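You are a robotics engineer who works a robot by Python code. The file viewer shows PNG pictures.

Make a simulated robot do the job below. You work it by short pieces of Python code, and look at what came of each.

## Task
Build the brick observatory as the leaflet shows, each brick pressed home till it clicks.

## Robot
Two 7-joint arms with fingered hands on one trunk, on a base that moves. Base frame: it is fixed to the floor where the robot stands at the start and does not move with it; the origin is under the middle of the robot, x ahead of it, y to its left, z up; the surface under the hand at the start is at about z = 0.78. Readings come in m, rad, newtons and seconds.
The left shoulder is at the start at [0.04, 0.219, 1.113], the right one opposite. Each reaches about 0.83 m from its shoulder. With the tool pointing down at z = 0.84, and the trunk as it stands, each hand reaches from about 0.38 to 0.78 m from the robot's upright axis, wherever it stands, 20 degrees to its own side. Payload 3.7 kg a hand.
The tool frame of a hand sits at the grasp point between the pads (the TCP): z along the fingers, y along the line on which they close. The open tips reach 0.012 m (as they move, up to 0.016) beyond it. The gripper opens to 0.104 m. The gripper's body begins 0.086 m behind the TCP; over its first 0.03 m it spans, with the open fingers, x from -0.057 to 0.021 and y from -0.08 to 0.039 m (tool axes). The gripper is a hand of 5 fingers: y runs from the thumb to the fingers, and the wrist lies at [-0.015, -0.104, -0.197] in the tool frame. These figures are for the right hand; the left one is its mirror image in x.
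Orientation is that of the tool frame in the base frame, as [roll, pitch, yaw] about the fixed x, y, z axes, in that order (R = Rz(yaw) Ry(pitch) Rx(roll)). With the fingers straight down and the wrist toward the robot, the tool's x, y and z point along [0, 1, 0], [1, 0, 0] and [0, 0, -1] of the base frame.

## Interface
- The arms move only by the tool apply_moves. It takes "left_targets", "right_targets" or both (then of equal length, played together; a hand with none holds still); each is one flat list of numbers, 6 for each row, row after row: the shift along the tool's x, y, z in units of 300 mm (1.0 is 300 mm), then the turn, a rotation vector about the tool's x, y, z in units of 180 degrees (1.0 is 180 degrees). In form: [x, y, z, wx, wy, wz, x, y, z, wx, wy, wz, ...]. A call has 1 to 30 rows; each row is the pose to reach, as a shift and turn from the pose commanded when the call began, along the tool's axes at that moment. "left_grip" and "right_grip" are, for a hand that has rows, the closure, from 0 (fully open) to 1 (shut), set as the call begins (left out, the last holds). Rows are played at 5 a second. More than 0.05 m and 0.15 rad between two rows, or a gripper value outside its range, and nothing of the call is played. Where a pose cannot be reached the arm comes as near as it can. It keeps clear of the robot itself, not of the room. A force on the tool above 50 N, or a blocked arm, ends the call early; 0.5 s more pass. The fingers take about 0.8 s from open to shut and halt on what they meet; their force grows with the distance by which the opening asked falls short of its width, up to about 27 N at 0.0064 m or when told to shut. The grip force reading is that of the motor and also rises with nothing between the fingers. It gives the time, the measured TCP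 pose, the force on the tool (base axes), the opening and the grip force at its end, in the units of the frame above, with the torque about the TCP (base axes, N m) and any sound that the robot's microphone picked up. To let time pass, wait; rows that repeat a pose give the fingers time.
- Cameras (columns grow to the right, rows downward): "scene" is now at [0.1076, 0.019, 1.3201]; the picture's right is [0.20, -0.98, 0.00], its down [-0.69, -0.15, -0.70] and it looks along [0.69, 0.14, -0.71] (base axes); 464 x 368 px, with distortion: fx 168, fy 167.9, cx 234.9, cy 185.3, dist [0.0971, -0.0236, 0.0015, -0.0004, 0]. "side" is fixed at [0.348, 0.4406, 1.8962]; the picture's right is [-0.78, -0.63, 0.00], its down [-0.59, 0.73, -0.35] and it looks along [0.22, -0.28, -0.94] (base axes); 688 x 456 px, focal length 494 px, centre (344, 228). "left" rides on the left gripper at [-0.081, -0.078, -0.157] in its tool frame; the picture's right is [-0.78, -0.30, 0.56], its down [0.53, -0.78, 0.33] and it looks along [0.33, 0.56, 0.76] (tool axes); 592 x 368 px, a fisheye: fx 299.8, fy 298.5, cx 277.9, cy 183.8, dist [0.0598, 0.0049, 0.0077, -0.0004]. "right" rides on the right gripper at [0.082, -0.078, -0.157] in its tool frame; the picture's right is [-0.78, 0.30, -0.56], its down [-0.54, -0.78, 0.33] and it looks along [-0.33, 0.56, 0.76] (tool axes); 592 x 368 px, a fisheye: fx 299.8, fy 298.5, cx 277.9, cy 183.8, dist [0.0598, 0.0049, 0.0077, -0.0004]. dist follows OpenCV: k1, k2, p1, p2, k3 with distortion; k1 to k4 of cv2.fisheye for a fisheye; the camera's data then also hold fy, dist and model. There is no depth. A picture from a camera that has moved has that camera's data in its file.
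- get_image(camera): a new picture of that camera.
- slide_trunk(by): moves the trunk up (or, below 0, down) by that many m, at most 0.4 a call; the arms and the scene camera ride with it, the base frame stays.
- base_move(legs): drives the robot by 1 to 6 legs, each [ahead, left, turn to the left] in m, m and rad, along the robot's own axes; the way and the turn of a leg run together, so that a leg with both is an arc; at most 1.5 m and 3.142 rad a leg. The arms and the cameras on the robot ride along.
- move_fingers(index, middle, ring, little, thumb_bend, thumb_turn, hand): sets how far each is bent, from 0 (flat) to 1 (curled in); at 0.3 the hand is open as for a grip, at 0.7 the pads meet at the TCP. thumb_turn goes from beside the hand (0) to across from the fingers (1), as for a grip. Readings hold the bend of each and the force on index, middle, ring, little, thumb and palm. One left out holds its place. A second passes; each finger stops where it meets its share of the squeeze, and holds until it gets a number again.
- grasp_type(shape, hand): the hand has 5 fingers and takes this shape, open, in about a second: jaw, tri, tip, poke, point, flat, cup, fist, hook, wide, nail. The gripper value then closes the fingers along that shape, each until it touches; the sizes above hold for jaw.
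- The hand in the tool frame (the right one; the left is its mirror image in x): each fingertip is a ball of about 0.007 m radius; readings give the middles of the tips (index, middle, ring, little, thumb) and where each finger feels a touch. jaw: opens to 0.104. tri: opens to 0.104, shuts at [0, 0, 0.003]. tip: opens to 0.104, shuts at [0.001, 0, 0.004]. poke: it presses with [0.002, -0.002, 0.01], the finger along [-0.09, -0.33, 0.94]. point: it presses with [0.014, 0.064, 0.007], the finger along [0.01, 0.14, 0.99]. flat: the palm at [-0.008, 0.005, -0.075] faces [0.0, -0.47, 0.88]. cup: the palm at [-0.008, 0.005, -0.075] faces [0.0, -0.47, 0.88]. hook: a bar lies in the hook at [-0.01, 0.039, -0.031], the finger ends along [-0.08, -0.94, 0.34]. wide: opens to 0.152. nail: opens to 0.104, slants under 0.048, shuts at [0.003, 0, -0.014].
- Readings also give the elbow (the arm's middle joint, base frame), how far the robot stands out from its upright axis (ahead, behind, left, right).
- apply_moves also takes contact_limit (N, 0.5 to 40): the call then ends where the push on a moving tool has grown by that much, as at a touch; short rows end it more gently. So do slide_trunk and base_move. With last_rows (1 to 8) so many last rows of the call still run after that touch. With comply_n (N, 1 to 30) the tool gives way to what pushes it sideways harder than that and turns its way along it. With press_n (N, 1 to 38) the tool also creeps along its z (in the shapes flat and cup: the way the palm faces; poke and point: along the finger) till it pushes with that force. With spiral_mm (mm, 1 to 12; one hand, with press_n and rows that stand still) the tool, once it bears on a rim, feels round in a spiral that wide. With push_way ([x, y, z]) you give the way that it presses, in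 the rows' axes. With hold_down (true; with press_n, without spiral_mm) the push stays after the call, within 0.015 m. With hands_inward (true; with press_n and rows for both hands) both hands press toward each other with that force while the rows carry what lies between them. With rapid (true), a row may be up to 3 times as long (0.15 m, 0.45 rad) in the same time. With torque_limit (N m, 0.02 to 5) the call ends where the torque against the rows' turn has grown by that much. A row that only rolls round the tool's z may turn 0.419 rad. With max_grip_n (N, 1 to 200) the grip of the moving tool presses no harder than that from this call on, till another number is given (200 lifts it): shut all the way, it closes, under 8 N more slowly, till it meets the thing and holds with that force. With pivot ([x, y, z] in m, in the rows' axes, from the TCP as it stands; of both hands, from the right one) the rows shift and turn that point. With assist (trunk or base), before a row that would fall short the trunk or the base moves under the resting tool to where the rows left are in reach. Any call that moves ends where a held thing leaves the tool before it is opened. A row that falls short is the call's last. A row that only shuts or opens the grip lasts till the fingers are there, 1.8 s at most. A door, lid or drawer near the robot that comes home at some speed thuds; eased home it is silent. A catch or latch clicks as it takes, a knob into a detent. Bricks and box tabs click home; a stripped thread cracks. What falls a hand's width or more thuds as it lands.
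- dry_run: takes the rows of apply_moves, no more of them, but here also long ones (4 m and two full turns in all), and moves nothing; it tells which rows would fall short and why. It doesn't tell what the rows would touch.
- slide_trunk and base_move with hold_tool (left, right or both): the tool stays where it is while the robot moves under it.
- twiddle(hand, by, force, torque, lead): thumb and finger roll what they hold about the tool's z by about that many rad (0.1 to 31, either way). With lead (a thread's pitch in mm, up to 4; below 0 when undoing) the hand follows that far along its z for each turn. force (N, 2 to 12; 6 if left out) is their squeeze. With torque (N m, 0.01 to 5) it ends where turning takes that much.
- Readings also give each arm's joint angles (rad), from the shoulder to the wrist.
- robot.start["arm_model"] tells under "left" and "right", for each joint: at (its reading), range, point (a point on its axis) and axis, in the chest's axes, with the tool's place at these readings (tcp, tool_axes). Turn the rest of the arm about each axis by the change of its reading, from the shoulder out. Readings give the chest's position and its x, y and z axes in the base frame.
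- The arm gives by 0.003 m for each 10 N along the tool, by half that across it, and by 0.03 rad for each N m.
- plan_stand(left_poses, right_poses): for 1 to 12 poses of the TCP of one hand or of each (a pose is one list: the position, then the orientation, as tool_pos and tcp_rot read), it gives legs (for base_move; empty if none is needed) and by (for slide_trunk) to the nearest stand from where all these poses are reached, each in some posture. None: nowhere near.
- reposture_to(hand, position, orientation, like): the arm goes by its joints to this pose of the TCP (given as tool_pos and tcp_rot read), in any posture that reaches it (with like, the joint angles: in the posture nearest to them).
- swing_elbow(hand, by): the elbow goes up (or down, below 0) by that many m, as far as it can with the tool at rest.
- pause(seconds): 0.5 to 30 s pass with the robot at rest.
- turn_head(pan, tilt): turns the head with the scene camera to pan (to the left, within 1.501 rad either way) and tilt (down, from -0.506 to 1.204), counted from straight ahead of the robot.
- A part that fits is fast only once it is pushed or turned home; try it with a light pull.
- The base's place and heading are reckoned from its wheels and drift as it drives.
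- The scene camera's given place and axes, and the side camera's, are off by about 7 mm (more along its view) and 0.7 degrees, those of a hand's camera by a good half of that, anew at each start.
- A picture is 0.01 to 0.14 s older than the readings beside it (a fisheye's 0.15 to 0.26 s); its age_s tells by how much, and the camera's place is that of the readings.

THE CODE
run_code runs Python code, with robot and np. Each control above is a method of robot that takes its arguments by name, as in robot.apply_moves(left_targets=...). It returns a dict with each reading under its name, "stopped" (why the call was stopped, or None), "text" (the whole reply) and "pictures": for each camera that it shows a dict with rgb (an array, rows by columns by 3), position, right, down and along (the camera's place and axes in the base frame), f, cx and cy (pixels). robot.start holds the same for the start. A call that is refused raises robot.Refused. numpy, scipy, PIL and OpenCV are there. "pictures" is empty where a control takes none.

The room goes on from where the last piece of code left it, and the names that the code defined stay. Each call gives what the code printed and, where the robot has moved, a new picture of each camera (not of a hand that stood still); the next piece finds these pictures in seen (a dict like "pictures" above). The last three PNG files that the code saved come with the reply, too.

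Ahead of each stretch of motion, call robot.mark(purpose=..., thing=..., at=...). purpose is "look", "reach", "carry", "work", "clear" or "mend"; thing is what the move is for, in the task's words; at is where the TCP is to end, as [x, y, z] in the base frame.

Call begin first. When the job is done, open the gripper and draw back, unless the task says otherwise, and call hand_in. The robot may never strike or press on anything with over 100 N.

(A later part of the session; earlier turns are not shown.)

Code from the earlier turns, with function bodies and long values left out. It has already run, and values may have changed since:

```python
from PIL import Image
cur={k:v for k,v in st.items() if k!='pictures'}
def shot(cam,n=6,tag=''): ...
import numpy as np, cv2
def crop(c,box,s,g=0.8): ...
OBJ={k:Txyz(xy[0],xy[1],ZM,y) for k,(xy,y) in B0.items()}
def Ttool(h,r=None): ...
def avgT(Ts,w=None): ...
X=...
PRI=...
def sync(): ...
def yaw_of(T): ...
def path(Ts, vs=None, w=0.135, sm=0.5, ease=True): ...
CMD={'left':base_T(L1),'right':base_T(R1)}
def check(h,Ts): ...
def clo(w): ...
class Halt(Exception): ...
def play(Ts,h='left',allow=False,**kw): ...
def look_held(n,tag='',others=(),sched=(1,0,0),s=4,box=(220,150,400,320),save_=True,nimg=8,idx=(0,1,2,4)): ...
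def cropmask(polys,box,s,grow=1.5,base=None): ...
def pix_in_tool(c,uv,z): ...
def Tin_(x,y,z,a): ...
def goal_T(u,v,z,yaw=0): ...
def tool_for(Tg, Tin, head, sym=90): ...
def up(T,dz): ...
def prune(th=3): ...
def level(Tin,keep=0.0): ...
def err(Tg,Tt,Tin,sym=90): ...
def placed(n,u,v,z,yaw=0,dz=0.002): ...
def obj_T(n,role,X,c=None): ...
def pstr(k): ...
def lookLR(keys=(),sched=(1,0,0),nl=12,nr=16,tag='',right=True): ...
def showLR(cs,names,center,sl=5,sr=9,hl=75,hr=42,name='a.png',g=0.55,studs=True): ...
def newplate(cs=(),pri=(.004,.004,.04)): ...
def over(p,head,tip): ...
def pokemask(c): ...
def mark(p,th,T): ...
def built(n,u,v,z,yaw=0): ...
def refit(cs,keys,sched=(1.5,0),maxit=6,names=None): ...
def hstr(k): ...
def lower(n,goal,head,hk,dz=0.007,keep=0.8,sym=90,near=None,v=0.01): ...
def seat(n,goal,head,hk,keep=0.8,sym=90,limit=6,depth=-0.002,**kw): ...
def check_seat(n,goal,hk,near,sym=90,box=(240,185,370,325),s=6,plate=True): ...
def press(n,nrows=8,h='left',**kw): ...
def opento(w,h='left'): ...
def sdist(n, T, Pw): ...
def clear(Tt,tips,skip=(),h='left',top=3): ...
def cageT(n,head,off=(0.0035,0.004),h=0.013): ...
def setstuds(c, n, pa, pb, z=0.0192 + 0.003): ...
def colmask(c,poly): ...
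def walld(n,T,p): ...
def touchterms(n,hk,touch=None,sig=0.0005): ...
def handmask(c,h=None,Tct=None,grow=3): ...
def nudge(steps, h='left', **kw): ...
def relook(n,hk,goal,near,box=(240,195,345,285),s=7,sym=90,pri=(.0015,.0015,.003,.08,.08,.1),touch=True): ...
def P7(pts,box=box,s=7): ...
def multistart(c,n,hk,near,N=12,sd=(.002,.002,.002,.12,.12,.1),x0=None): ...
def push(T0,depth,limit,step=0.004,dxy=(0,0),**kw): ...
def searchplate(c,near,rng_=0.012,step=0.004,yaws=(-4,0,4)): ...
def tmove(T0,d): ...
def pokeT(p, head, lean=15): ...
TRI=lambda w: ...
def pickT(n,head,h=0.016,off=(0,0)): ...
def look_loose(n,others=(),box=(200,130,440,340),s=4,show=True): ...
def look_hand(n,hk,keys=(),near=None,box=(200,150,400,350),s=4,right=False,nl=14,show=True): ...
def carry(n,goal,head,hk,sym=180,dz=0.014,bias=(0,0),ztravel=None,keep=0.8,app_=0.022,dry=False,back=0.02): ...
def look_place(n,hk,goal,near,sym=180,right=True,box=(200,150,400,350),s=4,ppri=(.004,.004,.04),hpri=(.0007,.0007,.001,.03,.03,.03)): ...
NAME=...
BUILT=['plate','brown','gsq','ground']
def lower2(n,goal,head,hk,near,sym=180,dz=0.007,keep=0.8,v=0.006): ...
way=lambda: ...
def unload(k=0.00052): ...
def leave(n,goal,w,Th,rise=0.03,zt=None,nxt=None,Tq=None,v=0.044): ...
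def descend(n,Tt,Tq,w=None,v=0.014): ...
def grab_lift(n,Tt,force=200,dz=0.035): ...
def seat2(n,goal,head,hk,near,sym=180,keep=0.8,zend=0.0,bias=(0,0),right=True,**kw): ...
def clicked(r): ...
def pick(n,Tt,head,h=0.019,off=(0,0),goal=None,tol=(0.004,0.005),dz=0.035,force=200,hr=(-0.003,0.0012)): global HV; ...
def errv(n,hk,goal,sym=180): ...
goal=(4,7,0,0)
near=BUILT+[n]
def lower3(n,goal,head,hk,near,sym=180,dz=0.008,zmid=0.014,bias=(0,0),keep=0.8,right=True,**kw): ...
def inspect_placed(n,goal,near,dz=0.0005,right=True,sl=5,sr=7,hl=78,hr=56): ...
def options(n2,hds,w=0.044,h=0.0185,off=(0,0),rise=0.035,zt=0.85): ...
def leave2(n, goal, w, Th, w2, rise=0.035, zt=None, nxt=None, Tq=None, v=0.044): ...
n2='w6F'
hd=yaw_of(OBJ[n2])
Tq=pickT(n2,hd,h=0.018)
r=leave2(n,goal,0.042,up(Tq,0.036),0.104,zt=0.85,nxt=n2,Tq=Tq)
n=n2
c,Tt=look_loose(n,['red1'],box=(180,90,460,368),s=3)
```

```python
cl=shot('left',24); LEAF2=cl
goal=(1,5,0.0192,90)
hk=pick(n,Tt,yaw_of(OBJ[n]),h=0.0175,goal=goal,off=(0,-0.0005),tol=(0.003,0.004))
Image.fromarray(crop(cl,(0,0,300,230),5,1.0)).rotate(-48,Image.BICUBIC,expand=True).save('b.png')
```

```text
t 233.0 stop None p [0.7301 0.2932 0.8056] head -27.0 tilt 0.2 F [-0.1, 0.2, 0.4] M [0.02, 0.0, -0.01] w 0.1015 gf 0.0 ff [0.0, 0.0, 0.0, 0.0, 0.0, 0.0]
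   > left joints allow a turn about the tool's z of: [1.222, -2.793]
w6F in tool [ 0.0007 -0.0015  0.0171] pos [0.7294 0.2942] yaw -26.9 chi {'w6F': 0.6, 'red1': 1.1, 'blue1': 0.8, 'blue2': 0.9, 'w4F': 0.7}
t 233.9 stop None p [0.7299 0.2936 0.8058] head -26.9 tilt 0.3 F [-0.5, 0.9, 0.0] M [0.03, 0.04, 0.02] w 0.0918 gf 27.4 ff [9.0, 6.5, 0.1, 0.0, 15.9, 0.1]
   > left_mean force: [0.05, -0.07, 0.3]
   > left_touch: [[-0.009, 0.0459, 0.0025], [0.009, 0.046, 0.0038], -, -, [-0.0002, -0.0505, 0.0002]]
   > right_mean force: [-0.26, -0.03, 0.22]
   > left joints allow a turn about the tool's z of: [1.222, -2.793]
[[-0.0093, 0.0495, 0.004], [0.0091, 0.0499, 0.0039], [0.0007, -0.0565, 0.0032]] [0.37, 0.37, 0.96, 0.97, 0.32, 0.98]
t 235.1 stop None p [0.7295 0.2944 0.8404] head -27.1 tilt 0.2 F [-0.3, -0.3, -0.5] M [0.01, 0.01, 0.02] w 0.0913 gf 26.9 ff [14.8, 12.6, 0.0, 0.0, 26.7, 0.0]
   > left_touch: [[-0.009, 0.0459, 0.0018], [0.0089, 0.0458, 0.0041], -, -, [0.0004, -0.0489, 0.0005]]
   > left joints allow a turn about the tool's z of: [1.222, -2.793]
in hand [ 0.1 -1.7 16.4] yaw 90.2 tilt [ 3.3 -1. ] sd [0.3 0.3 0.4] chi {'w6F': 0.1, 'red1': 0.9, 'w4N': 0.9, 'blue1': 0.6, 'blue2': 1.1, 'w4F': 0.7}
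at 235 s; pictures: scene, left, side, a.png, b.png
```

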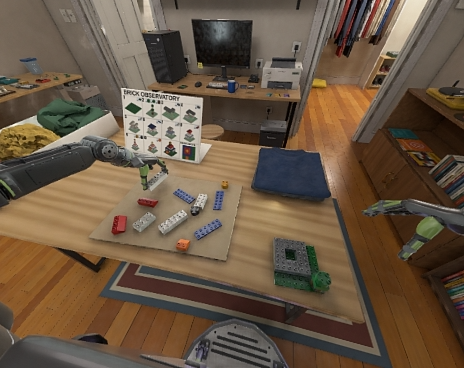

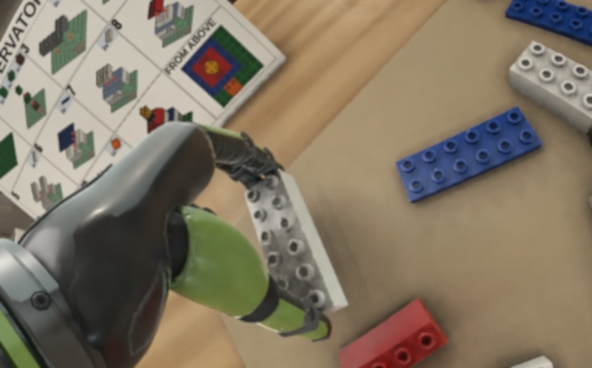

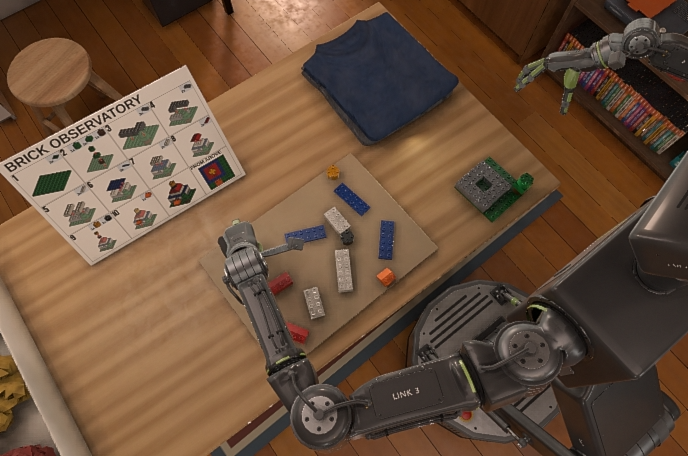

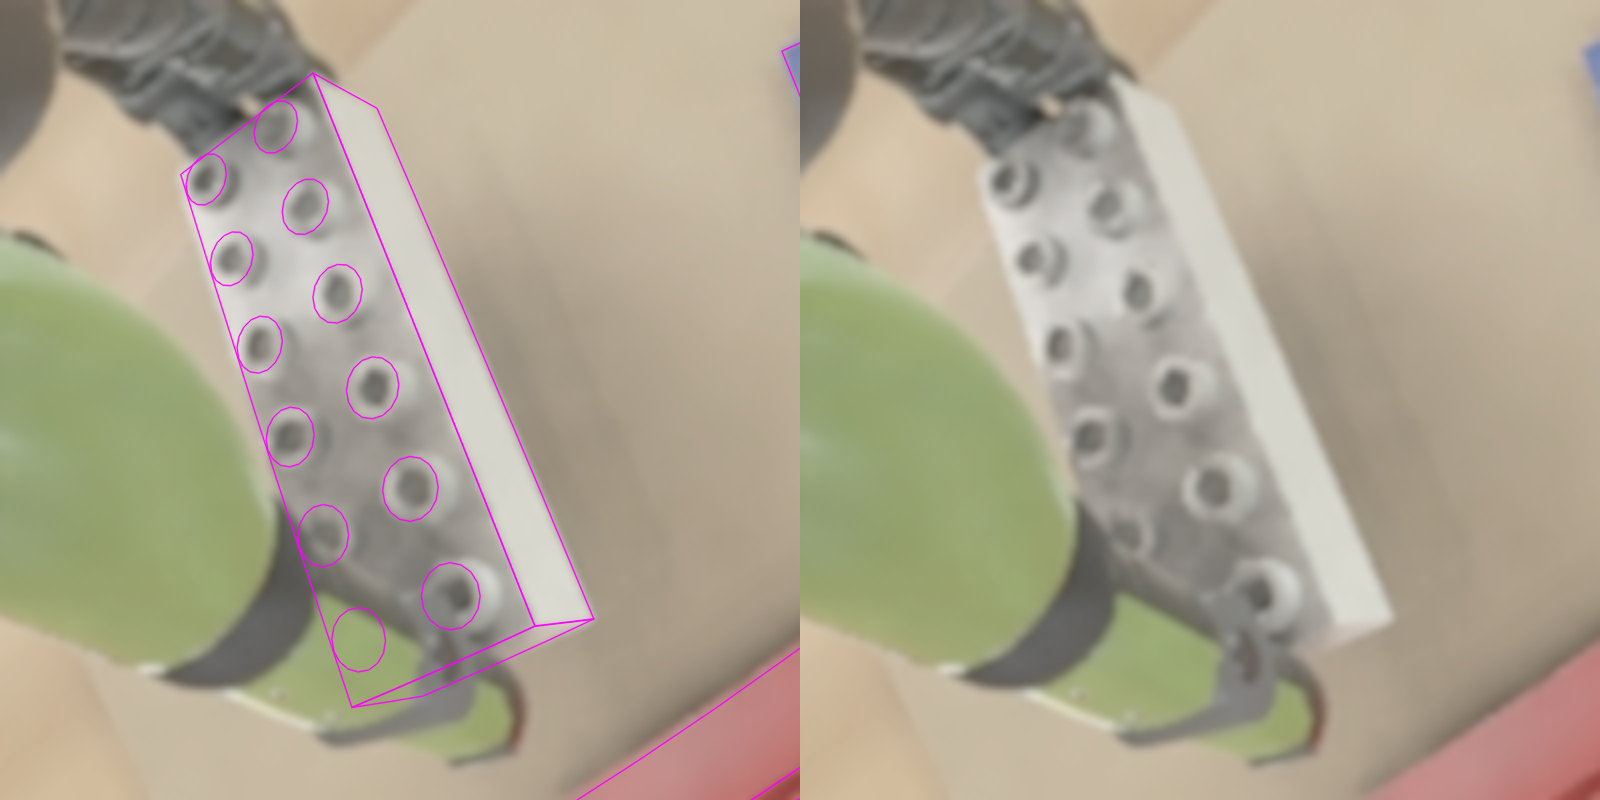

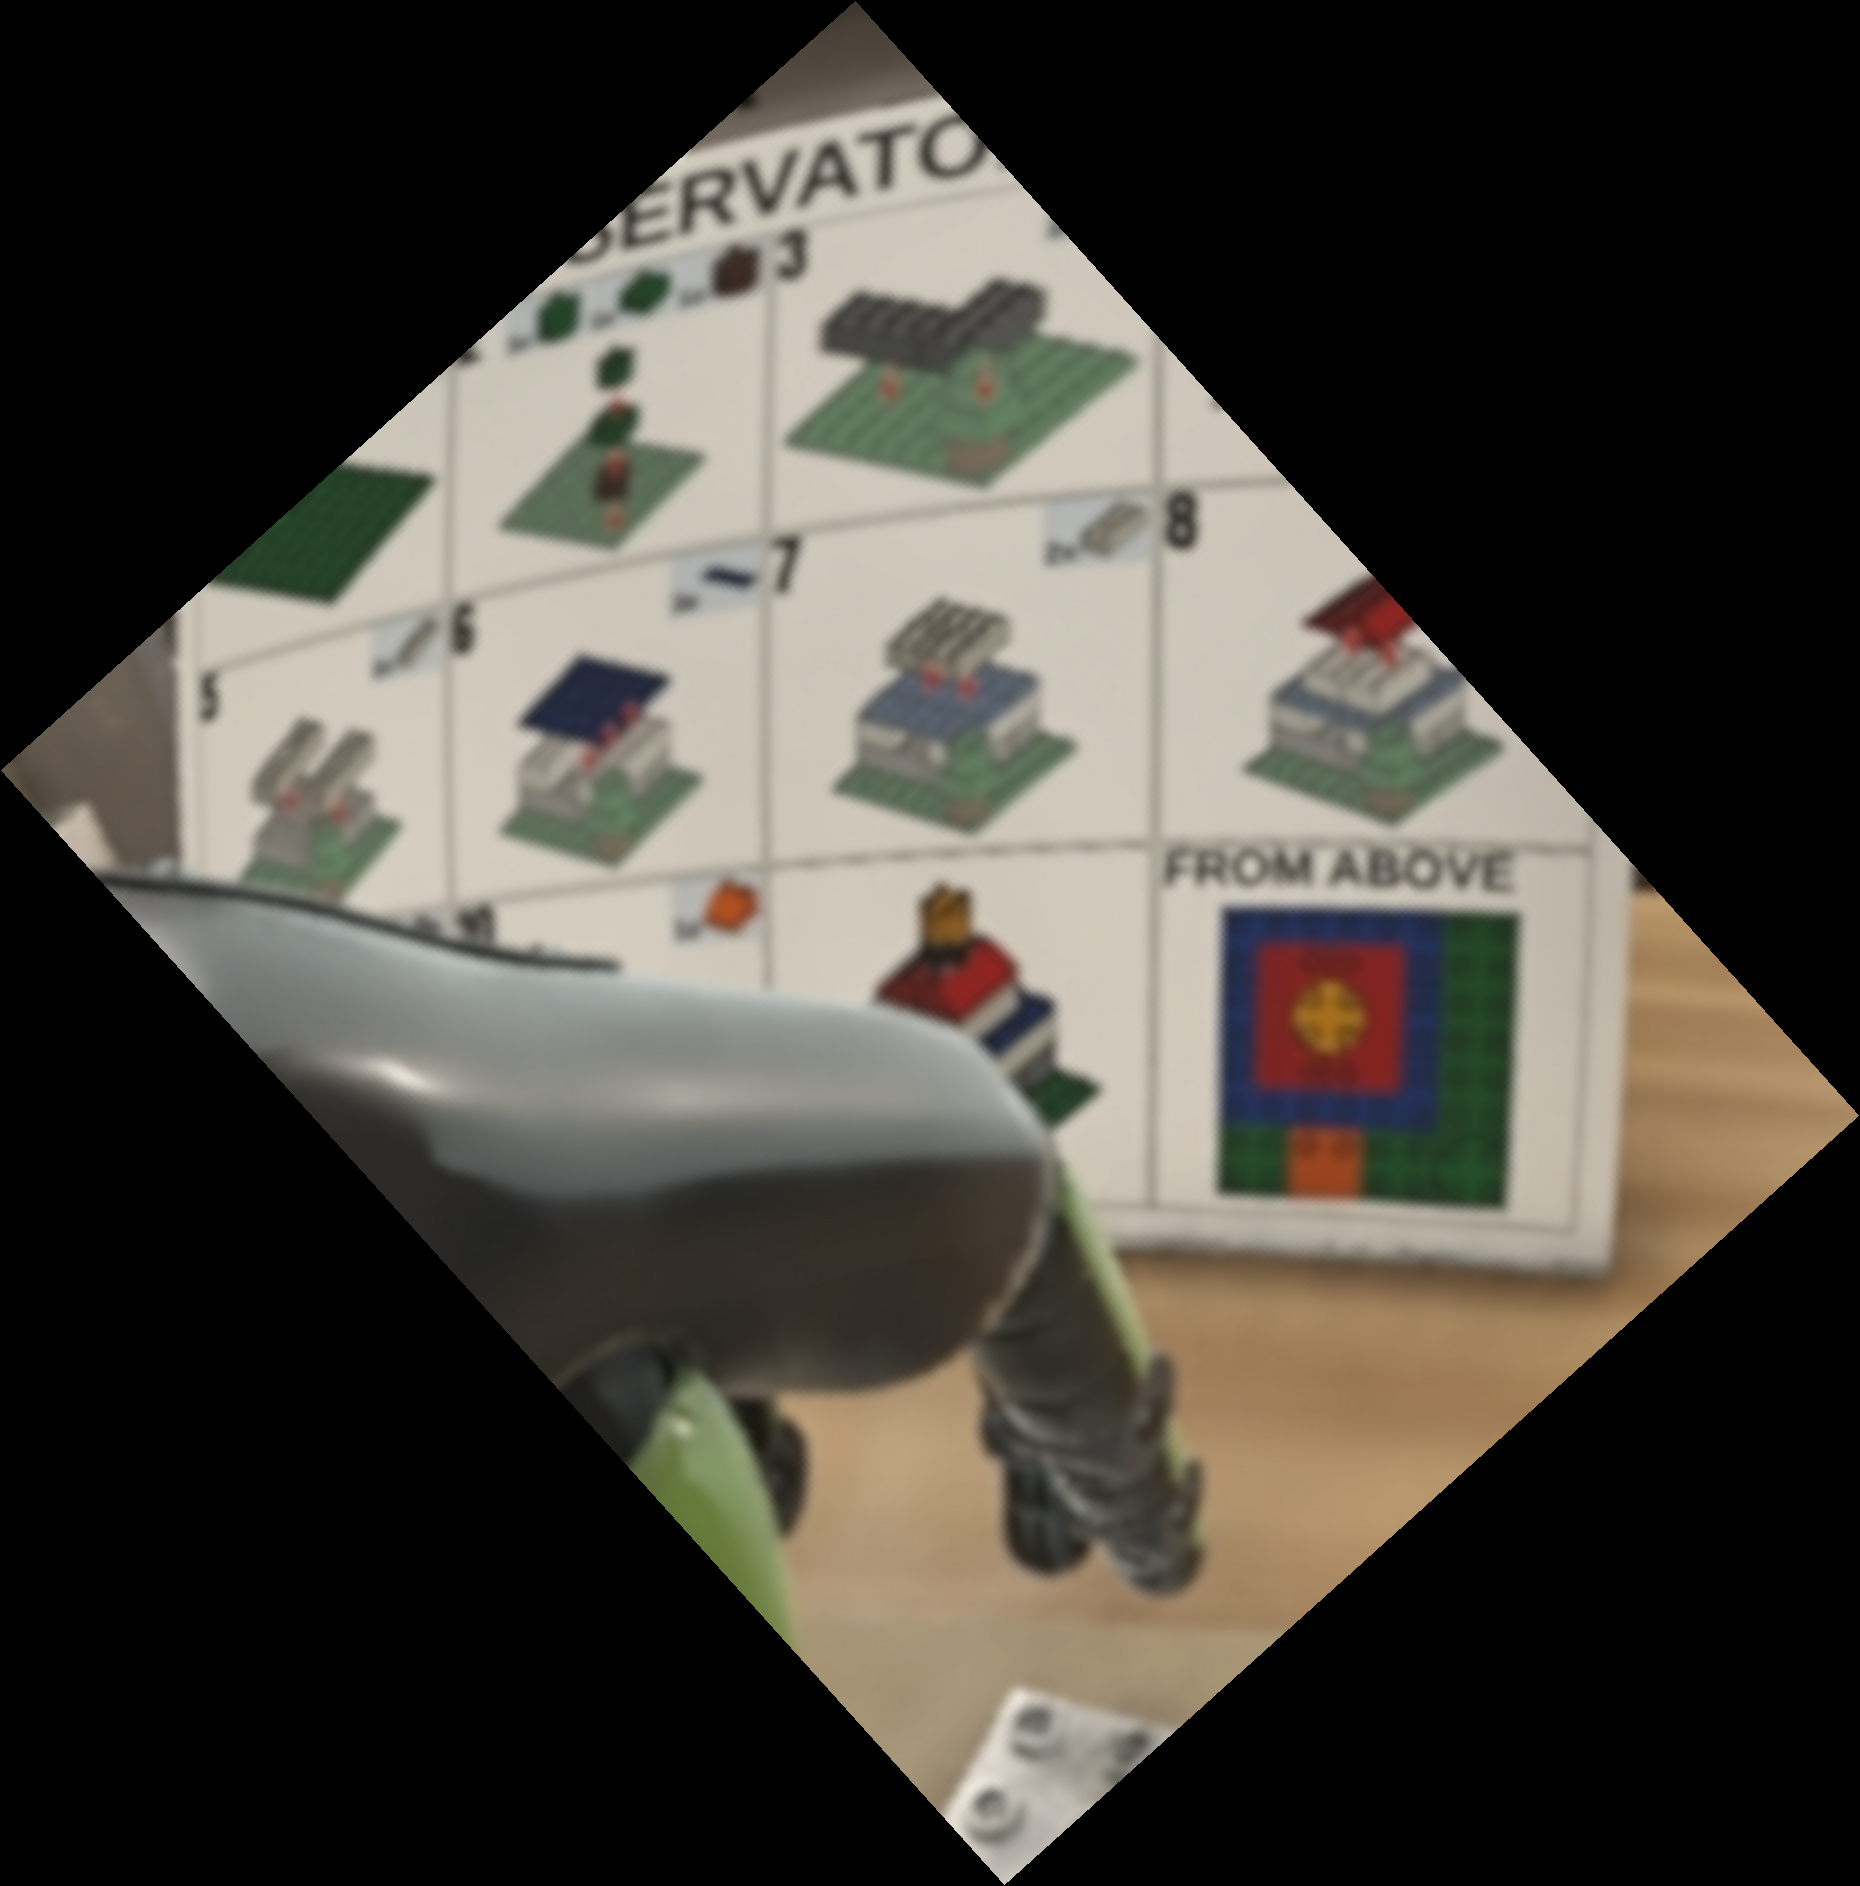

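```python
near=BUILT+[n]; BX=dict(box=(200,120,460,368),s=3)
r=carry(n,goal,-10,hk,bias=(0,0),dz=0.018,keep=0.7,ztravel=0.856,app_=0.012)
hk,cs=look_place(n,hk,goal,near,hpri=(.001,.001,.002,.05,.05,.03),**BX)
showLR(cs,[n,'greyL','greyM'],goal_T(*goal)[:3,3],sl=4,sr=7,hl=98,hr=56,name='b.png',studs=False)
```

```text
16 every row is in reach
t 239.5 stop None p [ 0.4237 -0.1591  0.8465] head -10.4 tilt 2.2 F [0.4, 0.2, 0.0] M [0.01, 0.0, -0.04] w 0.0911 gf 26.7 ff [14.3, 11.4, 0.0, 0.0, 25.0, 0.1]
   > left_touch: [[-0.0091, 0.045, 0.0029], [0.0093, 0.0453, 0.0035], -, -, [0.0, -0.0491, 0.0009]]
   > left joints allow a turn about the tool's z of: [4.538, -1.222]
in hand [ 0.6 -0.9 18.5] yaw 90.4 tilt [ 3.3 -2.1] sd [0.2 0.2 0.3] [ 0.3992 -0.1997 -1.7434] | du 0.1 dv -3.0 dz 20.7 mm, yaw -1.0, tilt (-1.1 1.3) chi {'greyFL': 0.4, 'w6F': 0.4, 'greyM': 0.7, 'greyL': 0.8, 'gsq': 0.5, 'ground': 0.3, 'greyR': 0.7, 'plate': 0.9}
at 239 s; pictures: scene, left, side, a.png, b.png
```

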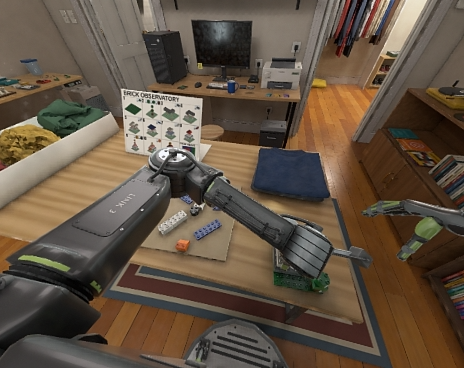

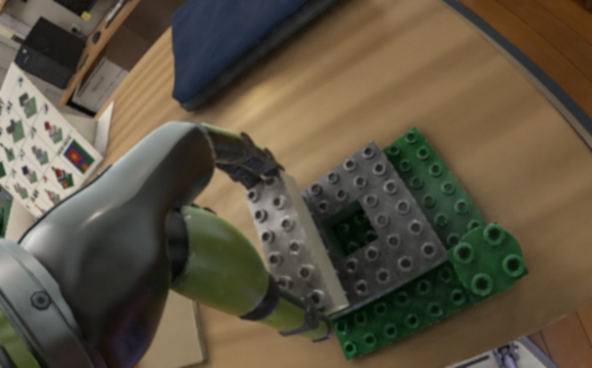

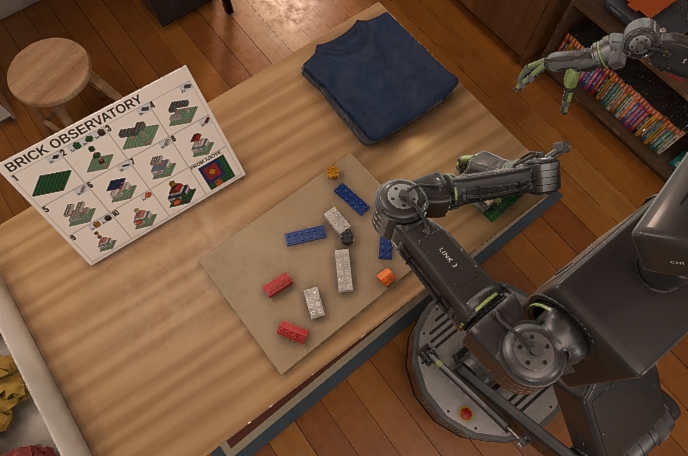

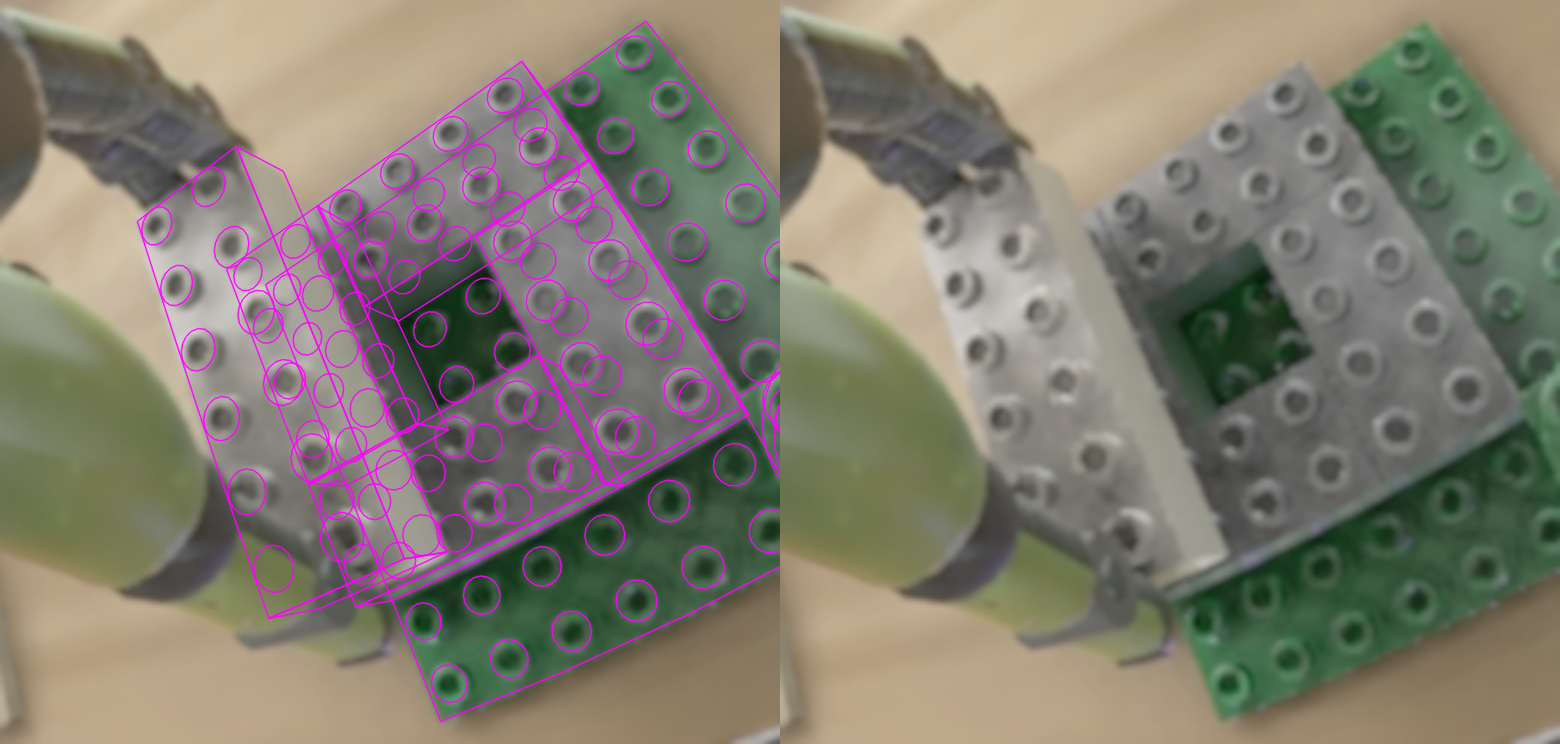

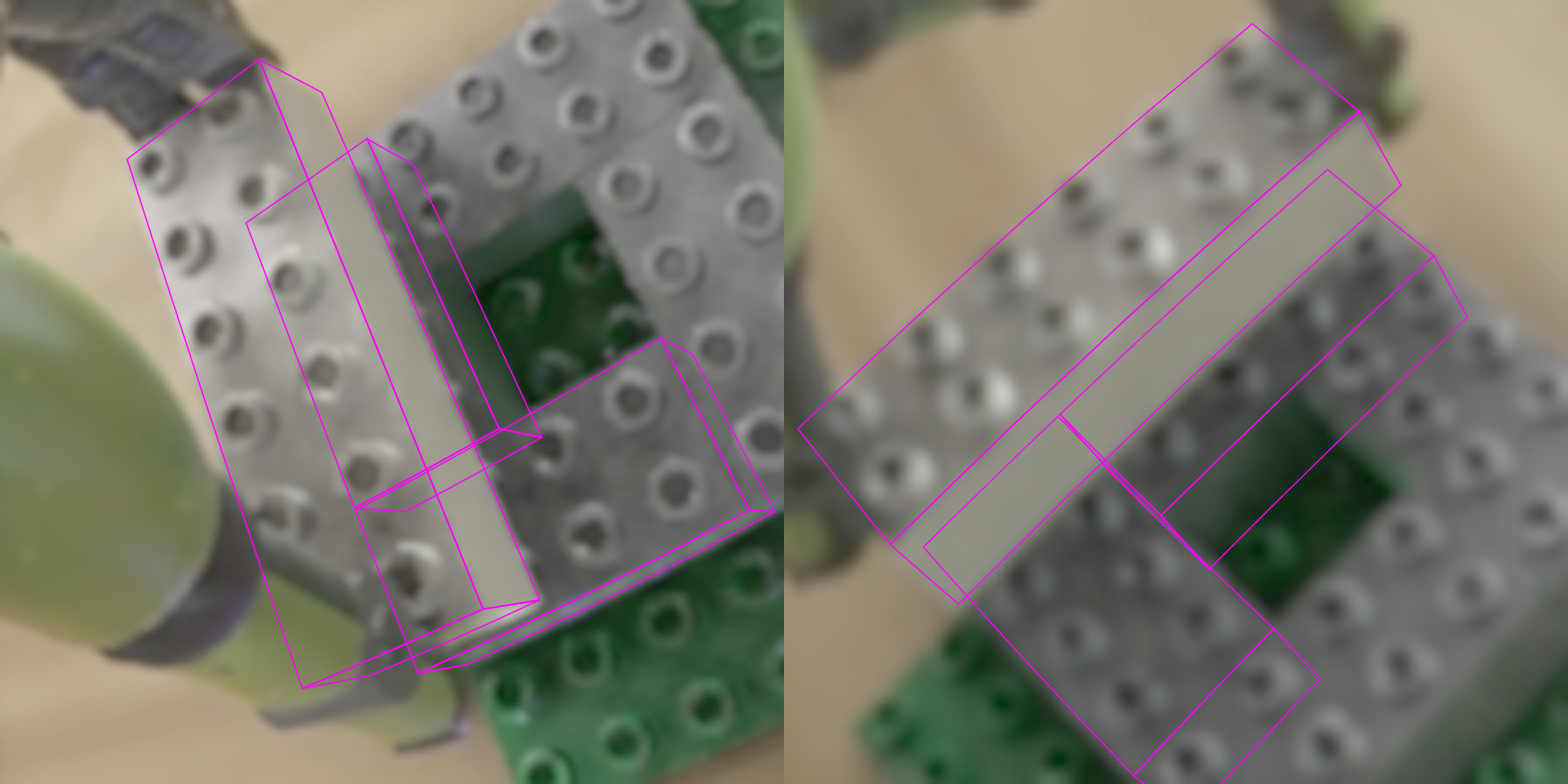

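```python
hk,cs=lower3(n,goal,-10,hk,near,zmid=0.015,keep=0.95,**BX)
e,a,tl=errv(n,hk,goal)
if np.abs(e[:2]).max()<3 and abs(a)<1.5 and e[2]>6:
    hk,cs=seat2(n,goal,-10,hk,near,keep=0.95,**BX)
```

```text
t 240.3 stop None p [ 0.4248 -0.1557  0.833 ] head -9.1 tilt 3.9 F [0.5, -0.3, -0.8] M [-0.01, 0.02, -0.01] w 0.091 gf 27.3 ff [14.5, 11.3, 0.0, 0.0, 25.1, 0.1]
   > left_touch: [[-0.0085, 0.0454, 0.0035], [0.0086, 0.0464, 0.0041], -, -, [0.0001, -0.0497, 0.001]]
   > left joints allow a turn about the tool's z of: [4.538, -1.222]
in hand [ 0.6 -1.3 17.9] yaw 90.0 tilt [ 3.2 -1.9] sd [0.2 0.2 0.2] [ 0.3993 -0.2008 -1.7441] | du -0.3 dv 1.3 dz 10.2 mm, yaw 0.6, tilt (0.1 -0.2) chi {'greyFL': 0.8, 'w6F': 0.4, 'greyM': 0.8, 'greyL': 0.6, 'gsq': 0.5, 'ground': 0.5, 'greyR': 0.6, 'plate': 1.1}
t 241.5 stop None p [ 0.4247 -0.1585  0.8276] head -9.6 tilt 2.9 F [1.1, 0.6, 8.9] M [-0.01, -0.04, -0.01] w 0.0904 gf 27.3 ff [14.0, 11.3, 0.0, 0.0, 25.2, 0.0]
   > left_touch: [[-0.0079, 0.0443, 0.0034], [0.0087, 0.0457, 0.0043], -, -, [-0.0003, -0.0509, -0.0005]]
   > left joints allow a turn about the tool's z of: [4.538, -1.222]
in hand [ 0.8 -1.9 17.6] yaw 90.2 tilt [ 3.4 -2. ] sd [0.2 0.2 0.3] [ 0.3987 -0.2004 -1.7427] | du 0.3 dv -1.0 dz 3.1 mm, yaw -0.0, tilt (-0.8 0.7) chi {'greyFL': 0.4, 'w6F': 0.6, 'greyM': 0.7, 'greyL': 0.7, 'gsq': 0.6, 'ground': 0.5, 'greyR': 0.8, 'plate': 1.2}
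at 242 s; pictures: scene, left, side, a.png
```

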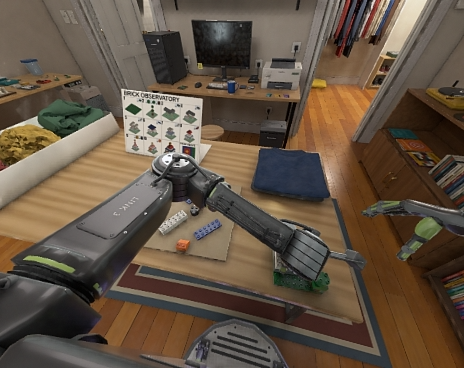

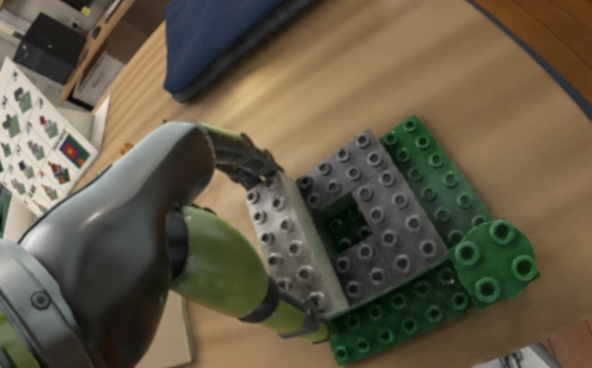

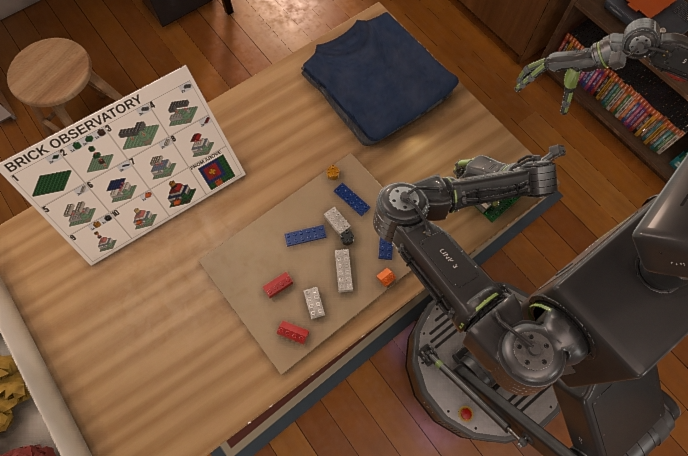

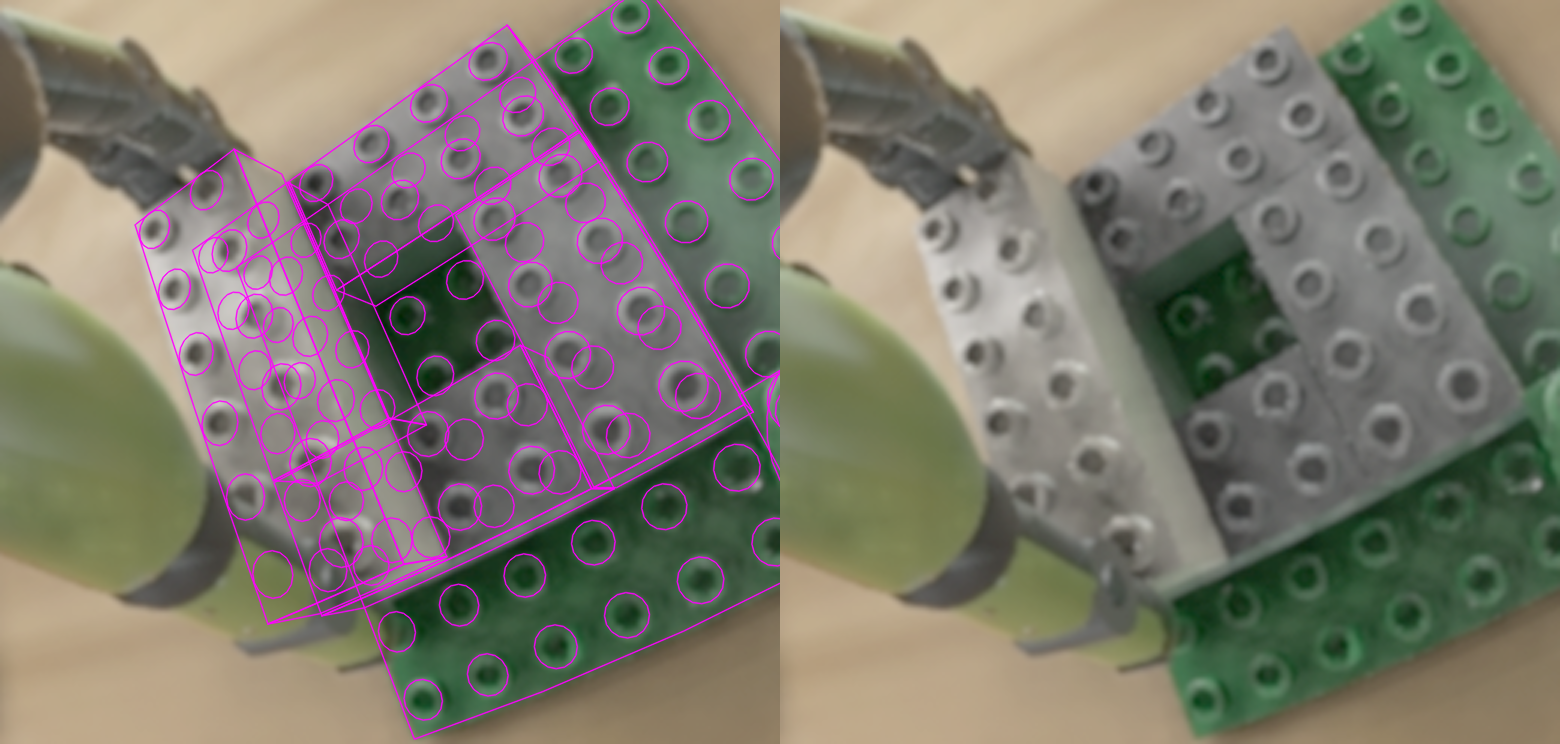

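```python
r=nudge([(-0.5,0,0),(-1.1,0,0),(-1.1,0,0)],press_n=7,push_way=way())
hk,cs=look_place(n,hk,goal,near,ppri=(.0015,.0015,.015),hpri=(.0007,.0007,.001,.03,.03,.03),**BX)
```

```text
t 242.3 stop None p [ 0.4247 -0.1582  0.8278] head -9.7 tilt 2.9 F [-0.1, -1.7, 6.1] M [-0.02, -0.04, 0.0] w 0.0904 gf 26.7 ff [14.0, 11.3, 0.0, 0.1, 25.0, 0.0]
   > left_touch: [[-0.0093, 0.045, 0.0033], [0.0092, 0.045, 0.0043], -, -, [0.0001, -0.0503, -0.0005]]
   > left joints allow a turn about the tool's z of: [4.538, -1.222]
[[-0.0093, 0.045, 0.0033], [0.0092, 0.045, 0.0043], None, None, [0.0001, -0.0503, -0.0005]]
in hand [ 0.6 -1.8 17.5] yaw 90.3 tilt [ 3.6 -2.1] sd [0.2 0.2 0.3] [ 0.3986 -0.2004 -1.7431] | du 0.3 dv -1.0 dz 3.3 mm, yaw -0.1, tilt (-0.8 0.9) chi {'greyFL': 0.5, 'w6F': 0.4, 'greyM': 0.4, 'greyL': 0.5, 'gsq': 0.8, 'ground': 0.3, 'greyR': 0.6, 'plate': 0.8}
at 242 s; pictures: scene, side, a.png
```

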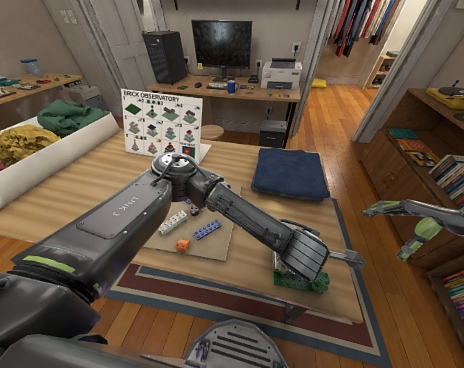

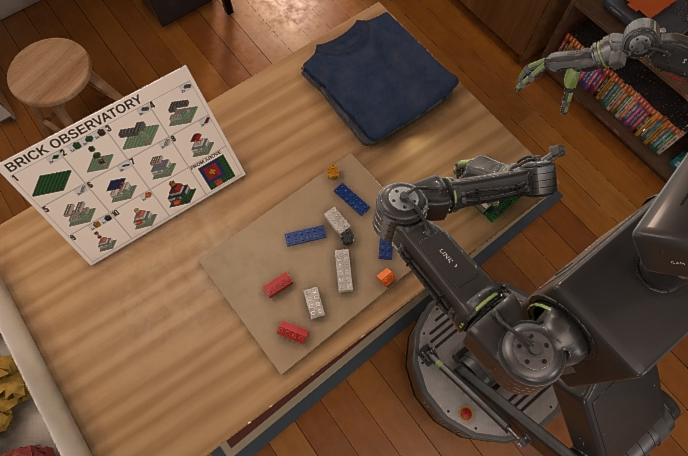

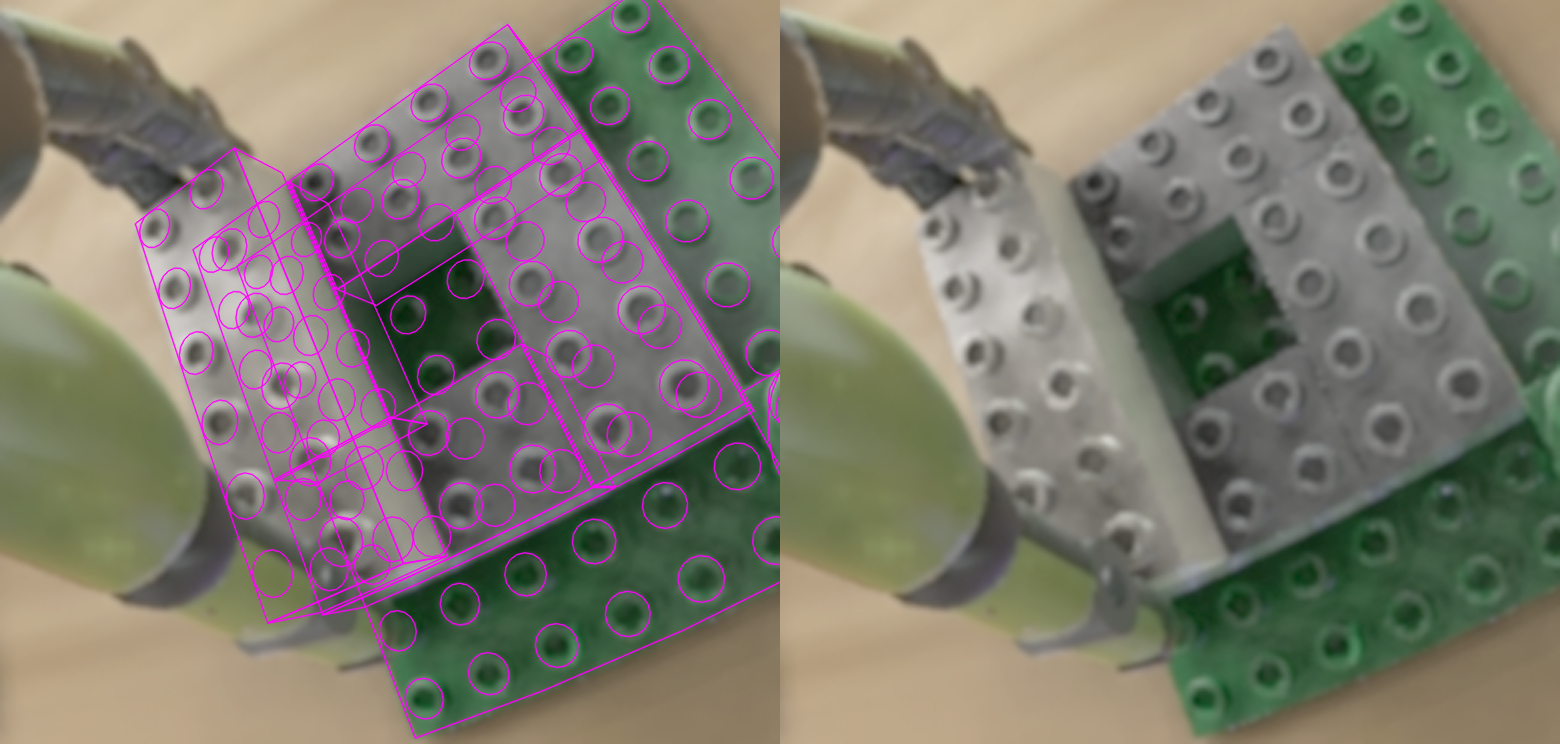

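```python
r=nudge([(-0.5,0,0),(-1.2,0,0),(-1.6,0,0),(-1.6,0,0)],press_n=3,push_way=way())
hk,cs=look_place(n,hk,goal,near,ppri=(.0015,.0015,.015),hpri=(.0007,.0007,.001,.03,.03,.03),**BX)
showLR(cs,[],goal_T(*goal)[:3,3],sl=5,sr=8,hl=78,hr=49,name='b.png',studs=False)
```

```text
t 243.3 stop None p [ 0.4246 -0.1562  0.8263] head -9.7 tilt 3.1 F [-0.7, -1.1, 2.5] M [-0.07, -0.04, -0.01] w 0.0906 gf 26.8 ff [13.1, 10.9, 0.0, 0.0, 24.1, 0.1]
   > left_touch: [[-0.0091, 0.0456, 0.0033], [0.009, 0.045, 0.0042], -, -, [0.0012, -0.051, 0.0003]]
   > left joints allow a turn about the tool's z of: [4.538, -1.222]
[[-0.0091, 0.0456, 0.0033], [0.009, 0.045, 0.0042], None, None, [0.0012, -0.051, 0.0003]]
in hand [ 0.3 -2.  17.6] yaw 91.1 tilt [ 3.9 -2.1] sd [0.2 0.2 0.3] [ 0.3975 -0.1992 -1.7518] | du 0.6 dv 0.3 dz 2.9 mm, yaw -0.4, tilt (-0.7 1.2) chi {'greyFL': 0.7, 'w6F': 0.2, 'greyM': 0.5, 'greyL': 0.3, 'gsq': 0.4, 'ground': 0.5, 'greyR': 0.4, 'plate': 0.8}
at 243 s; pictures: scene, side, a.png, b.png
```

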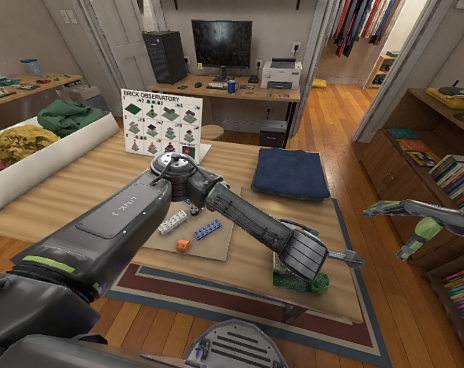

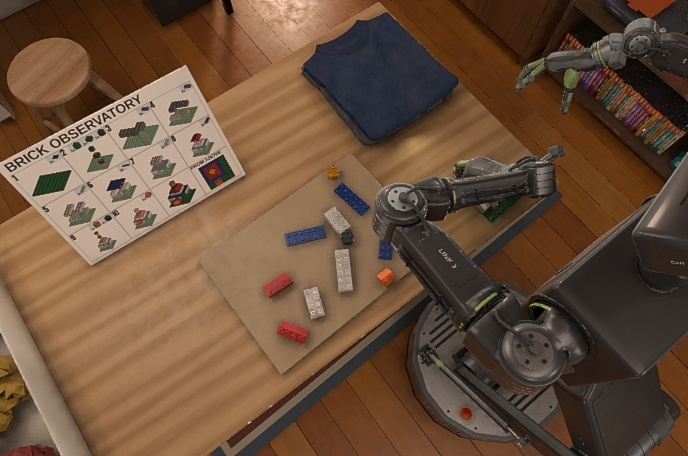

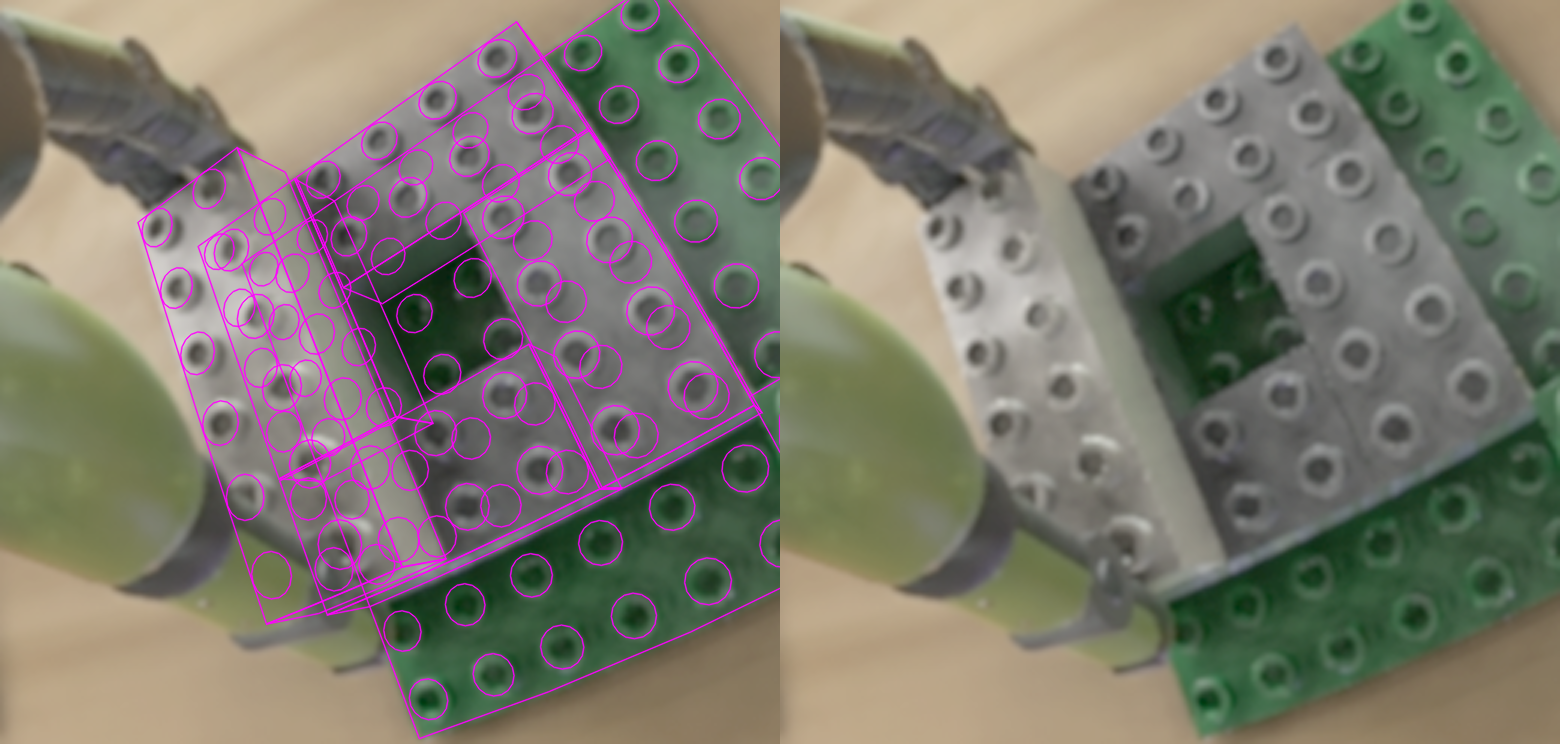

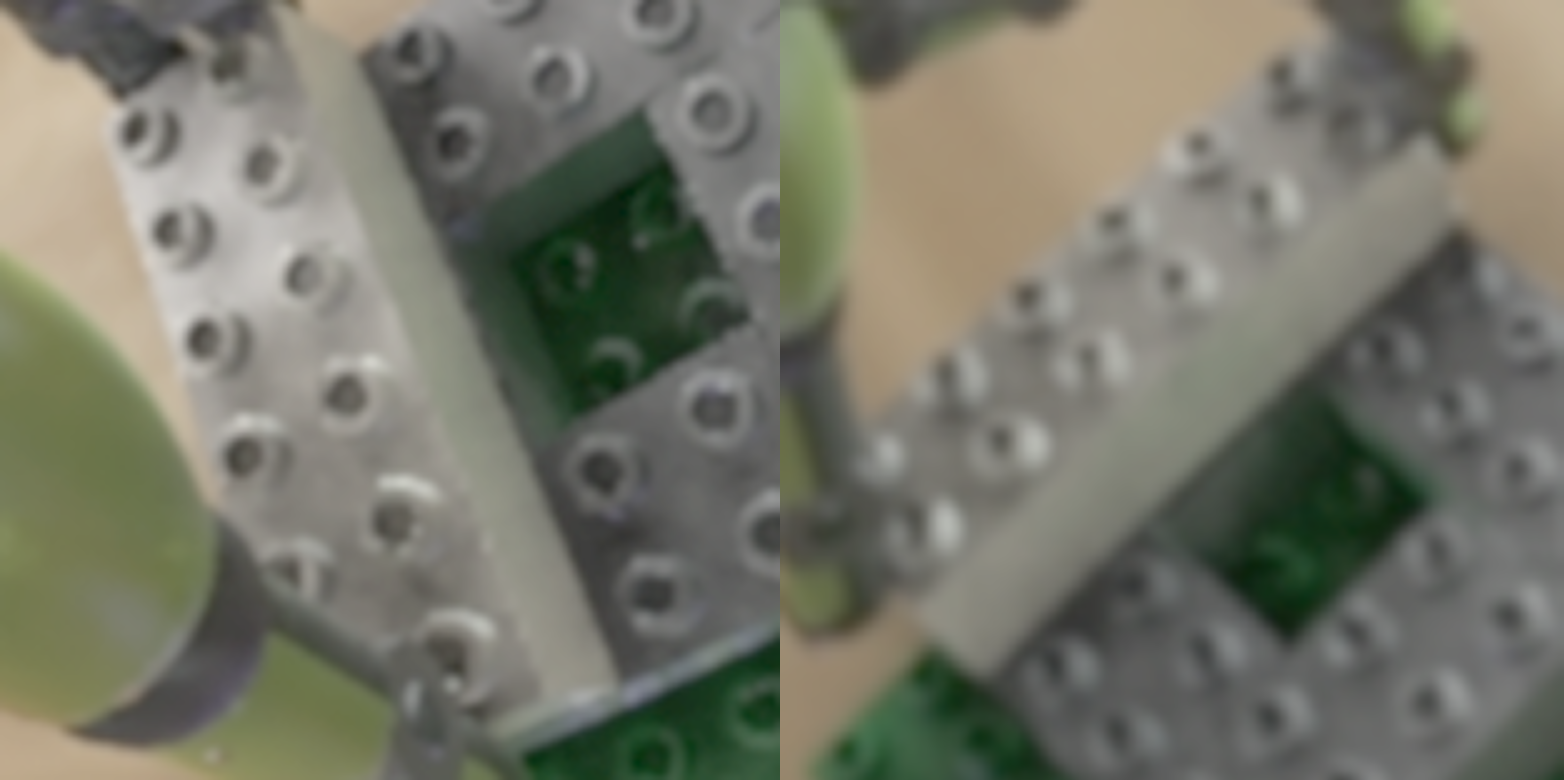

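```python
r=press(29,6); print(r.get('left_touch'),clicked(r))
cs,kq=inspect_placed(n,goal,near)
```

```text
t 244.7 stop None p [ 0.4254 -0.1563  0.8236] head -9.3 tilt 2.7 F [-0.7, 0.7, 28.4] M [0.08, 0.13, 0.12] w 0.0902 gf 26.7 ff [12.8, 12.1, 0.1, 0.1, 29.7, 0.0]
   > left_mean force: [-1.06, 0.58, 20.93]
   > left_touch: [[-0.0093, 0.0449, 0.0046], [0.009, 0.045, 0.0041], -, -, [0.0008, -0.0507, -0.0021]]
   > right_mean force: [-0.12, -0.18, 0.21]
   > left joints allow a turn about the tool's z of: [1.396, -1.222]
[[-0.0093, 0.0449, 0.0046], [0.009, 0.045, 0.0041], None, None, [0.0008, -0.0507, -0.0021]] False
w6F du 0.3 dv -0.1 dz 2.1 mm tilt (2.3 -0.5) yaw -0.6 sd [0.5 0.5 0.3 0.5 0.4 0.3] [ 0.3977 -0.1988 -1.7503]
at 245 s; pictures: scene, left, side, b.png
```

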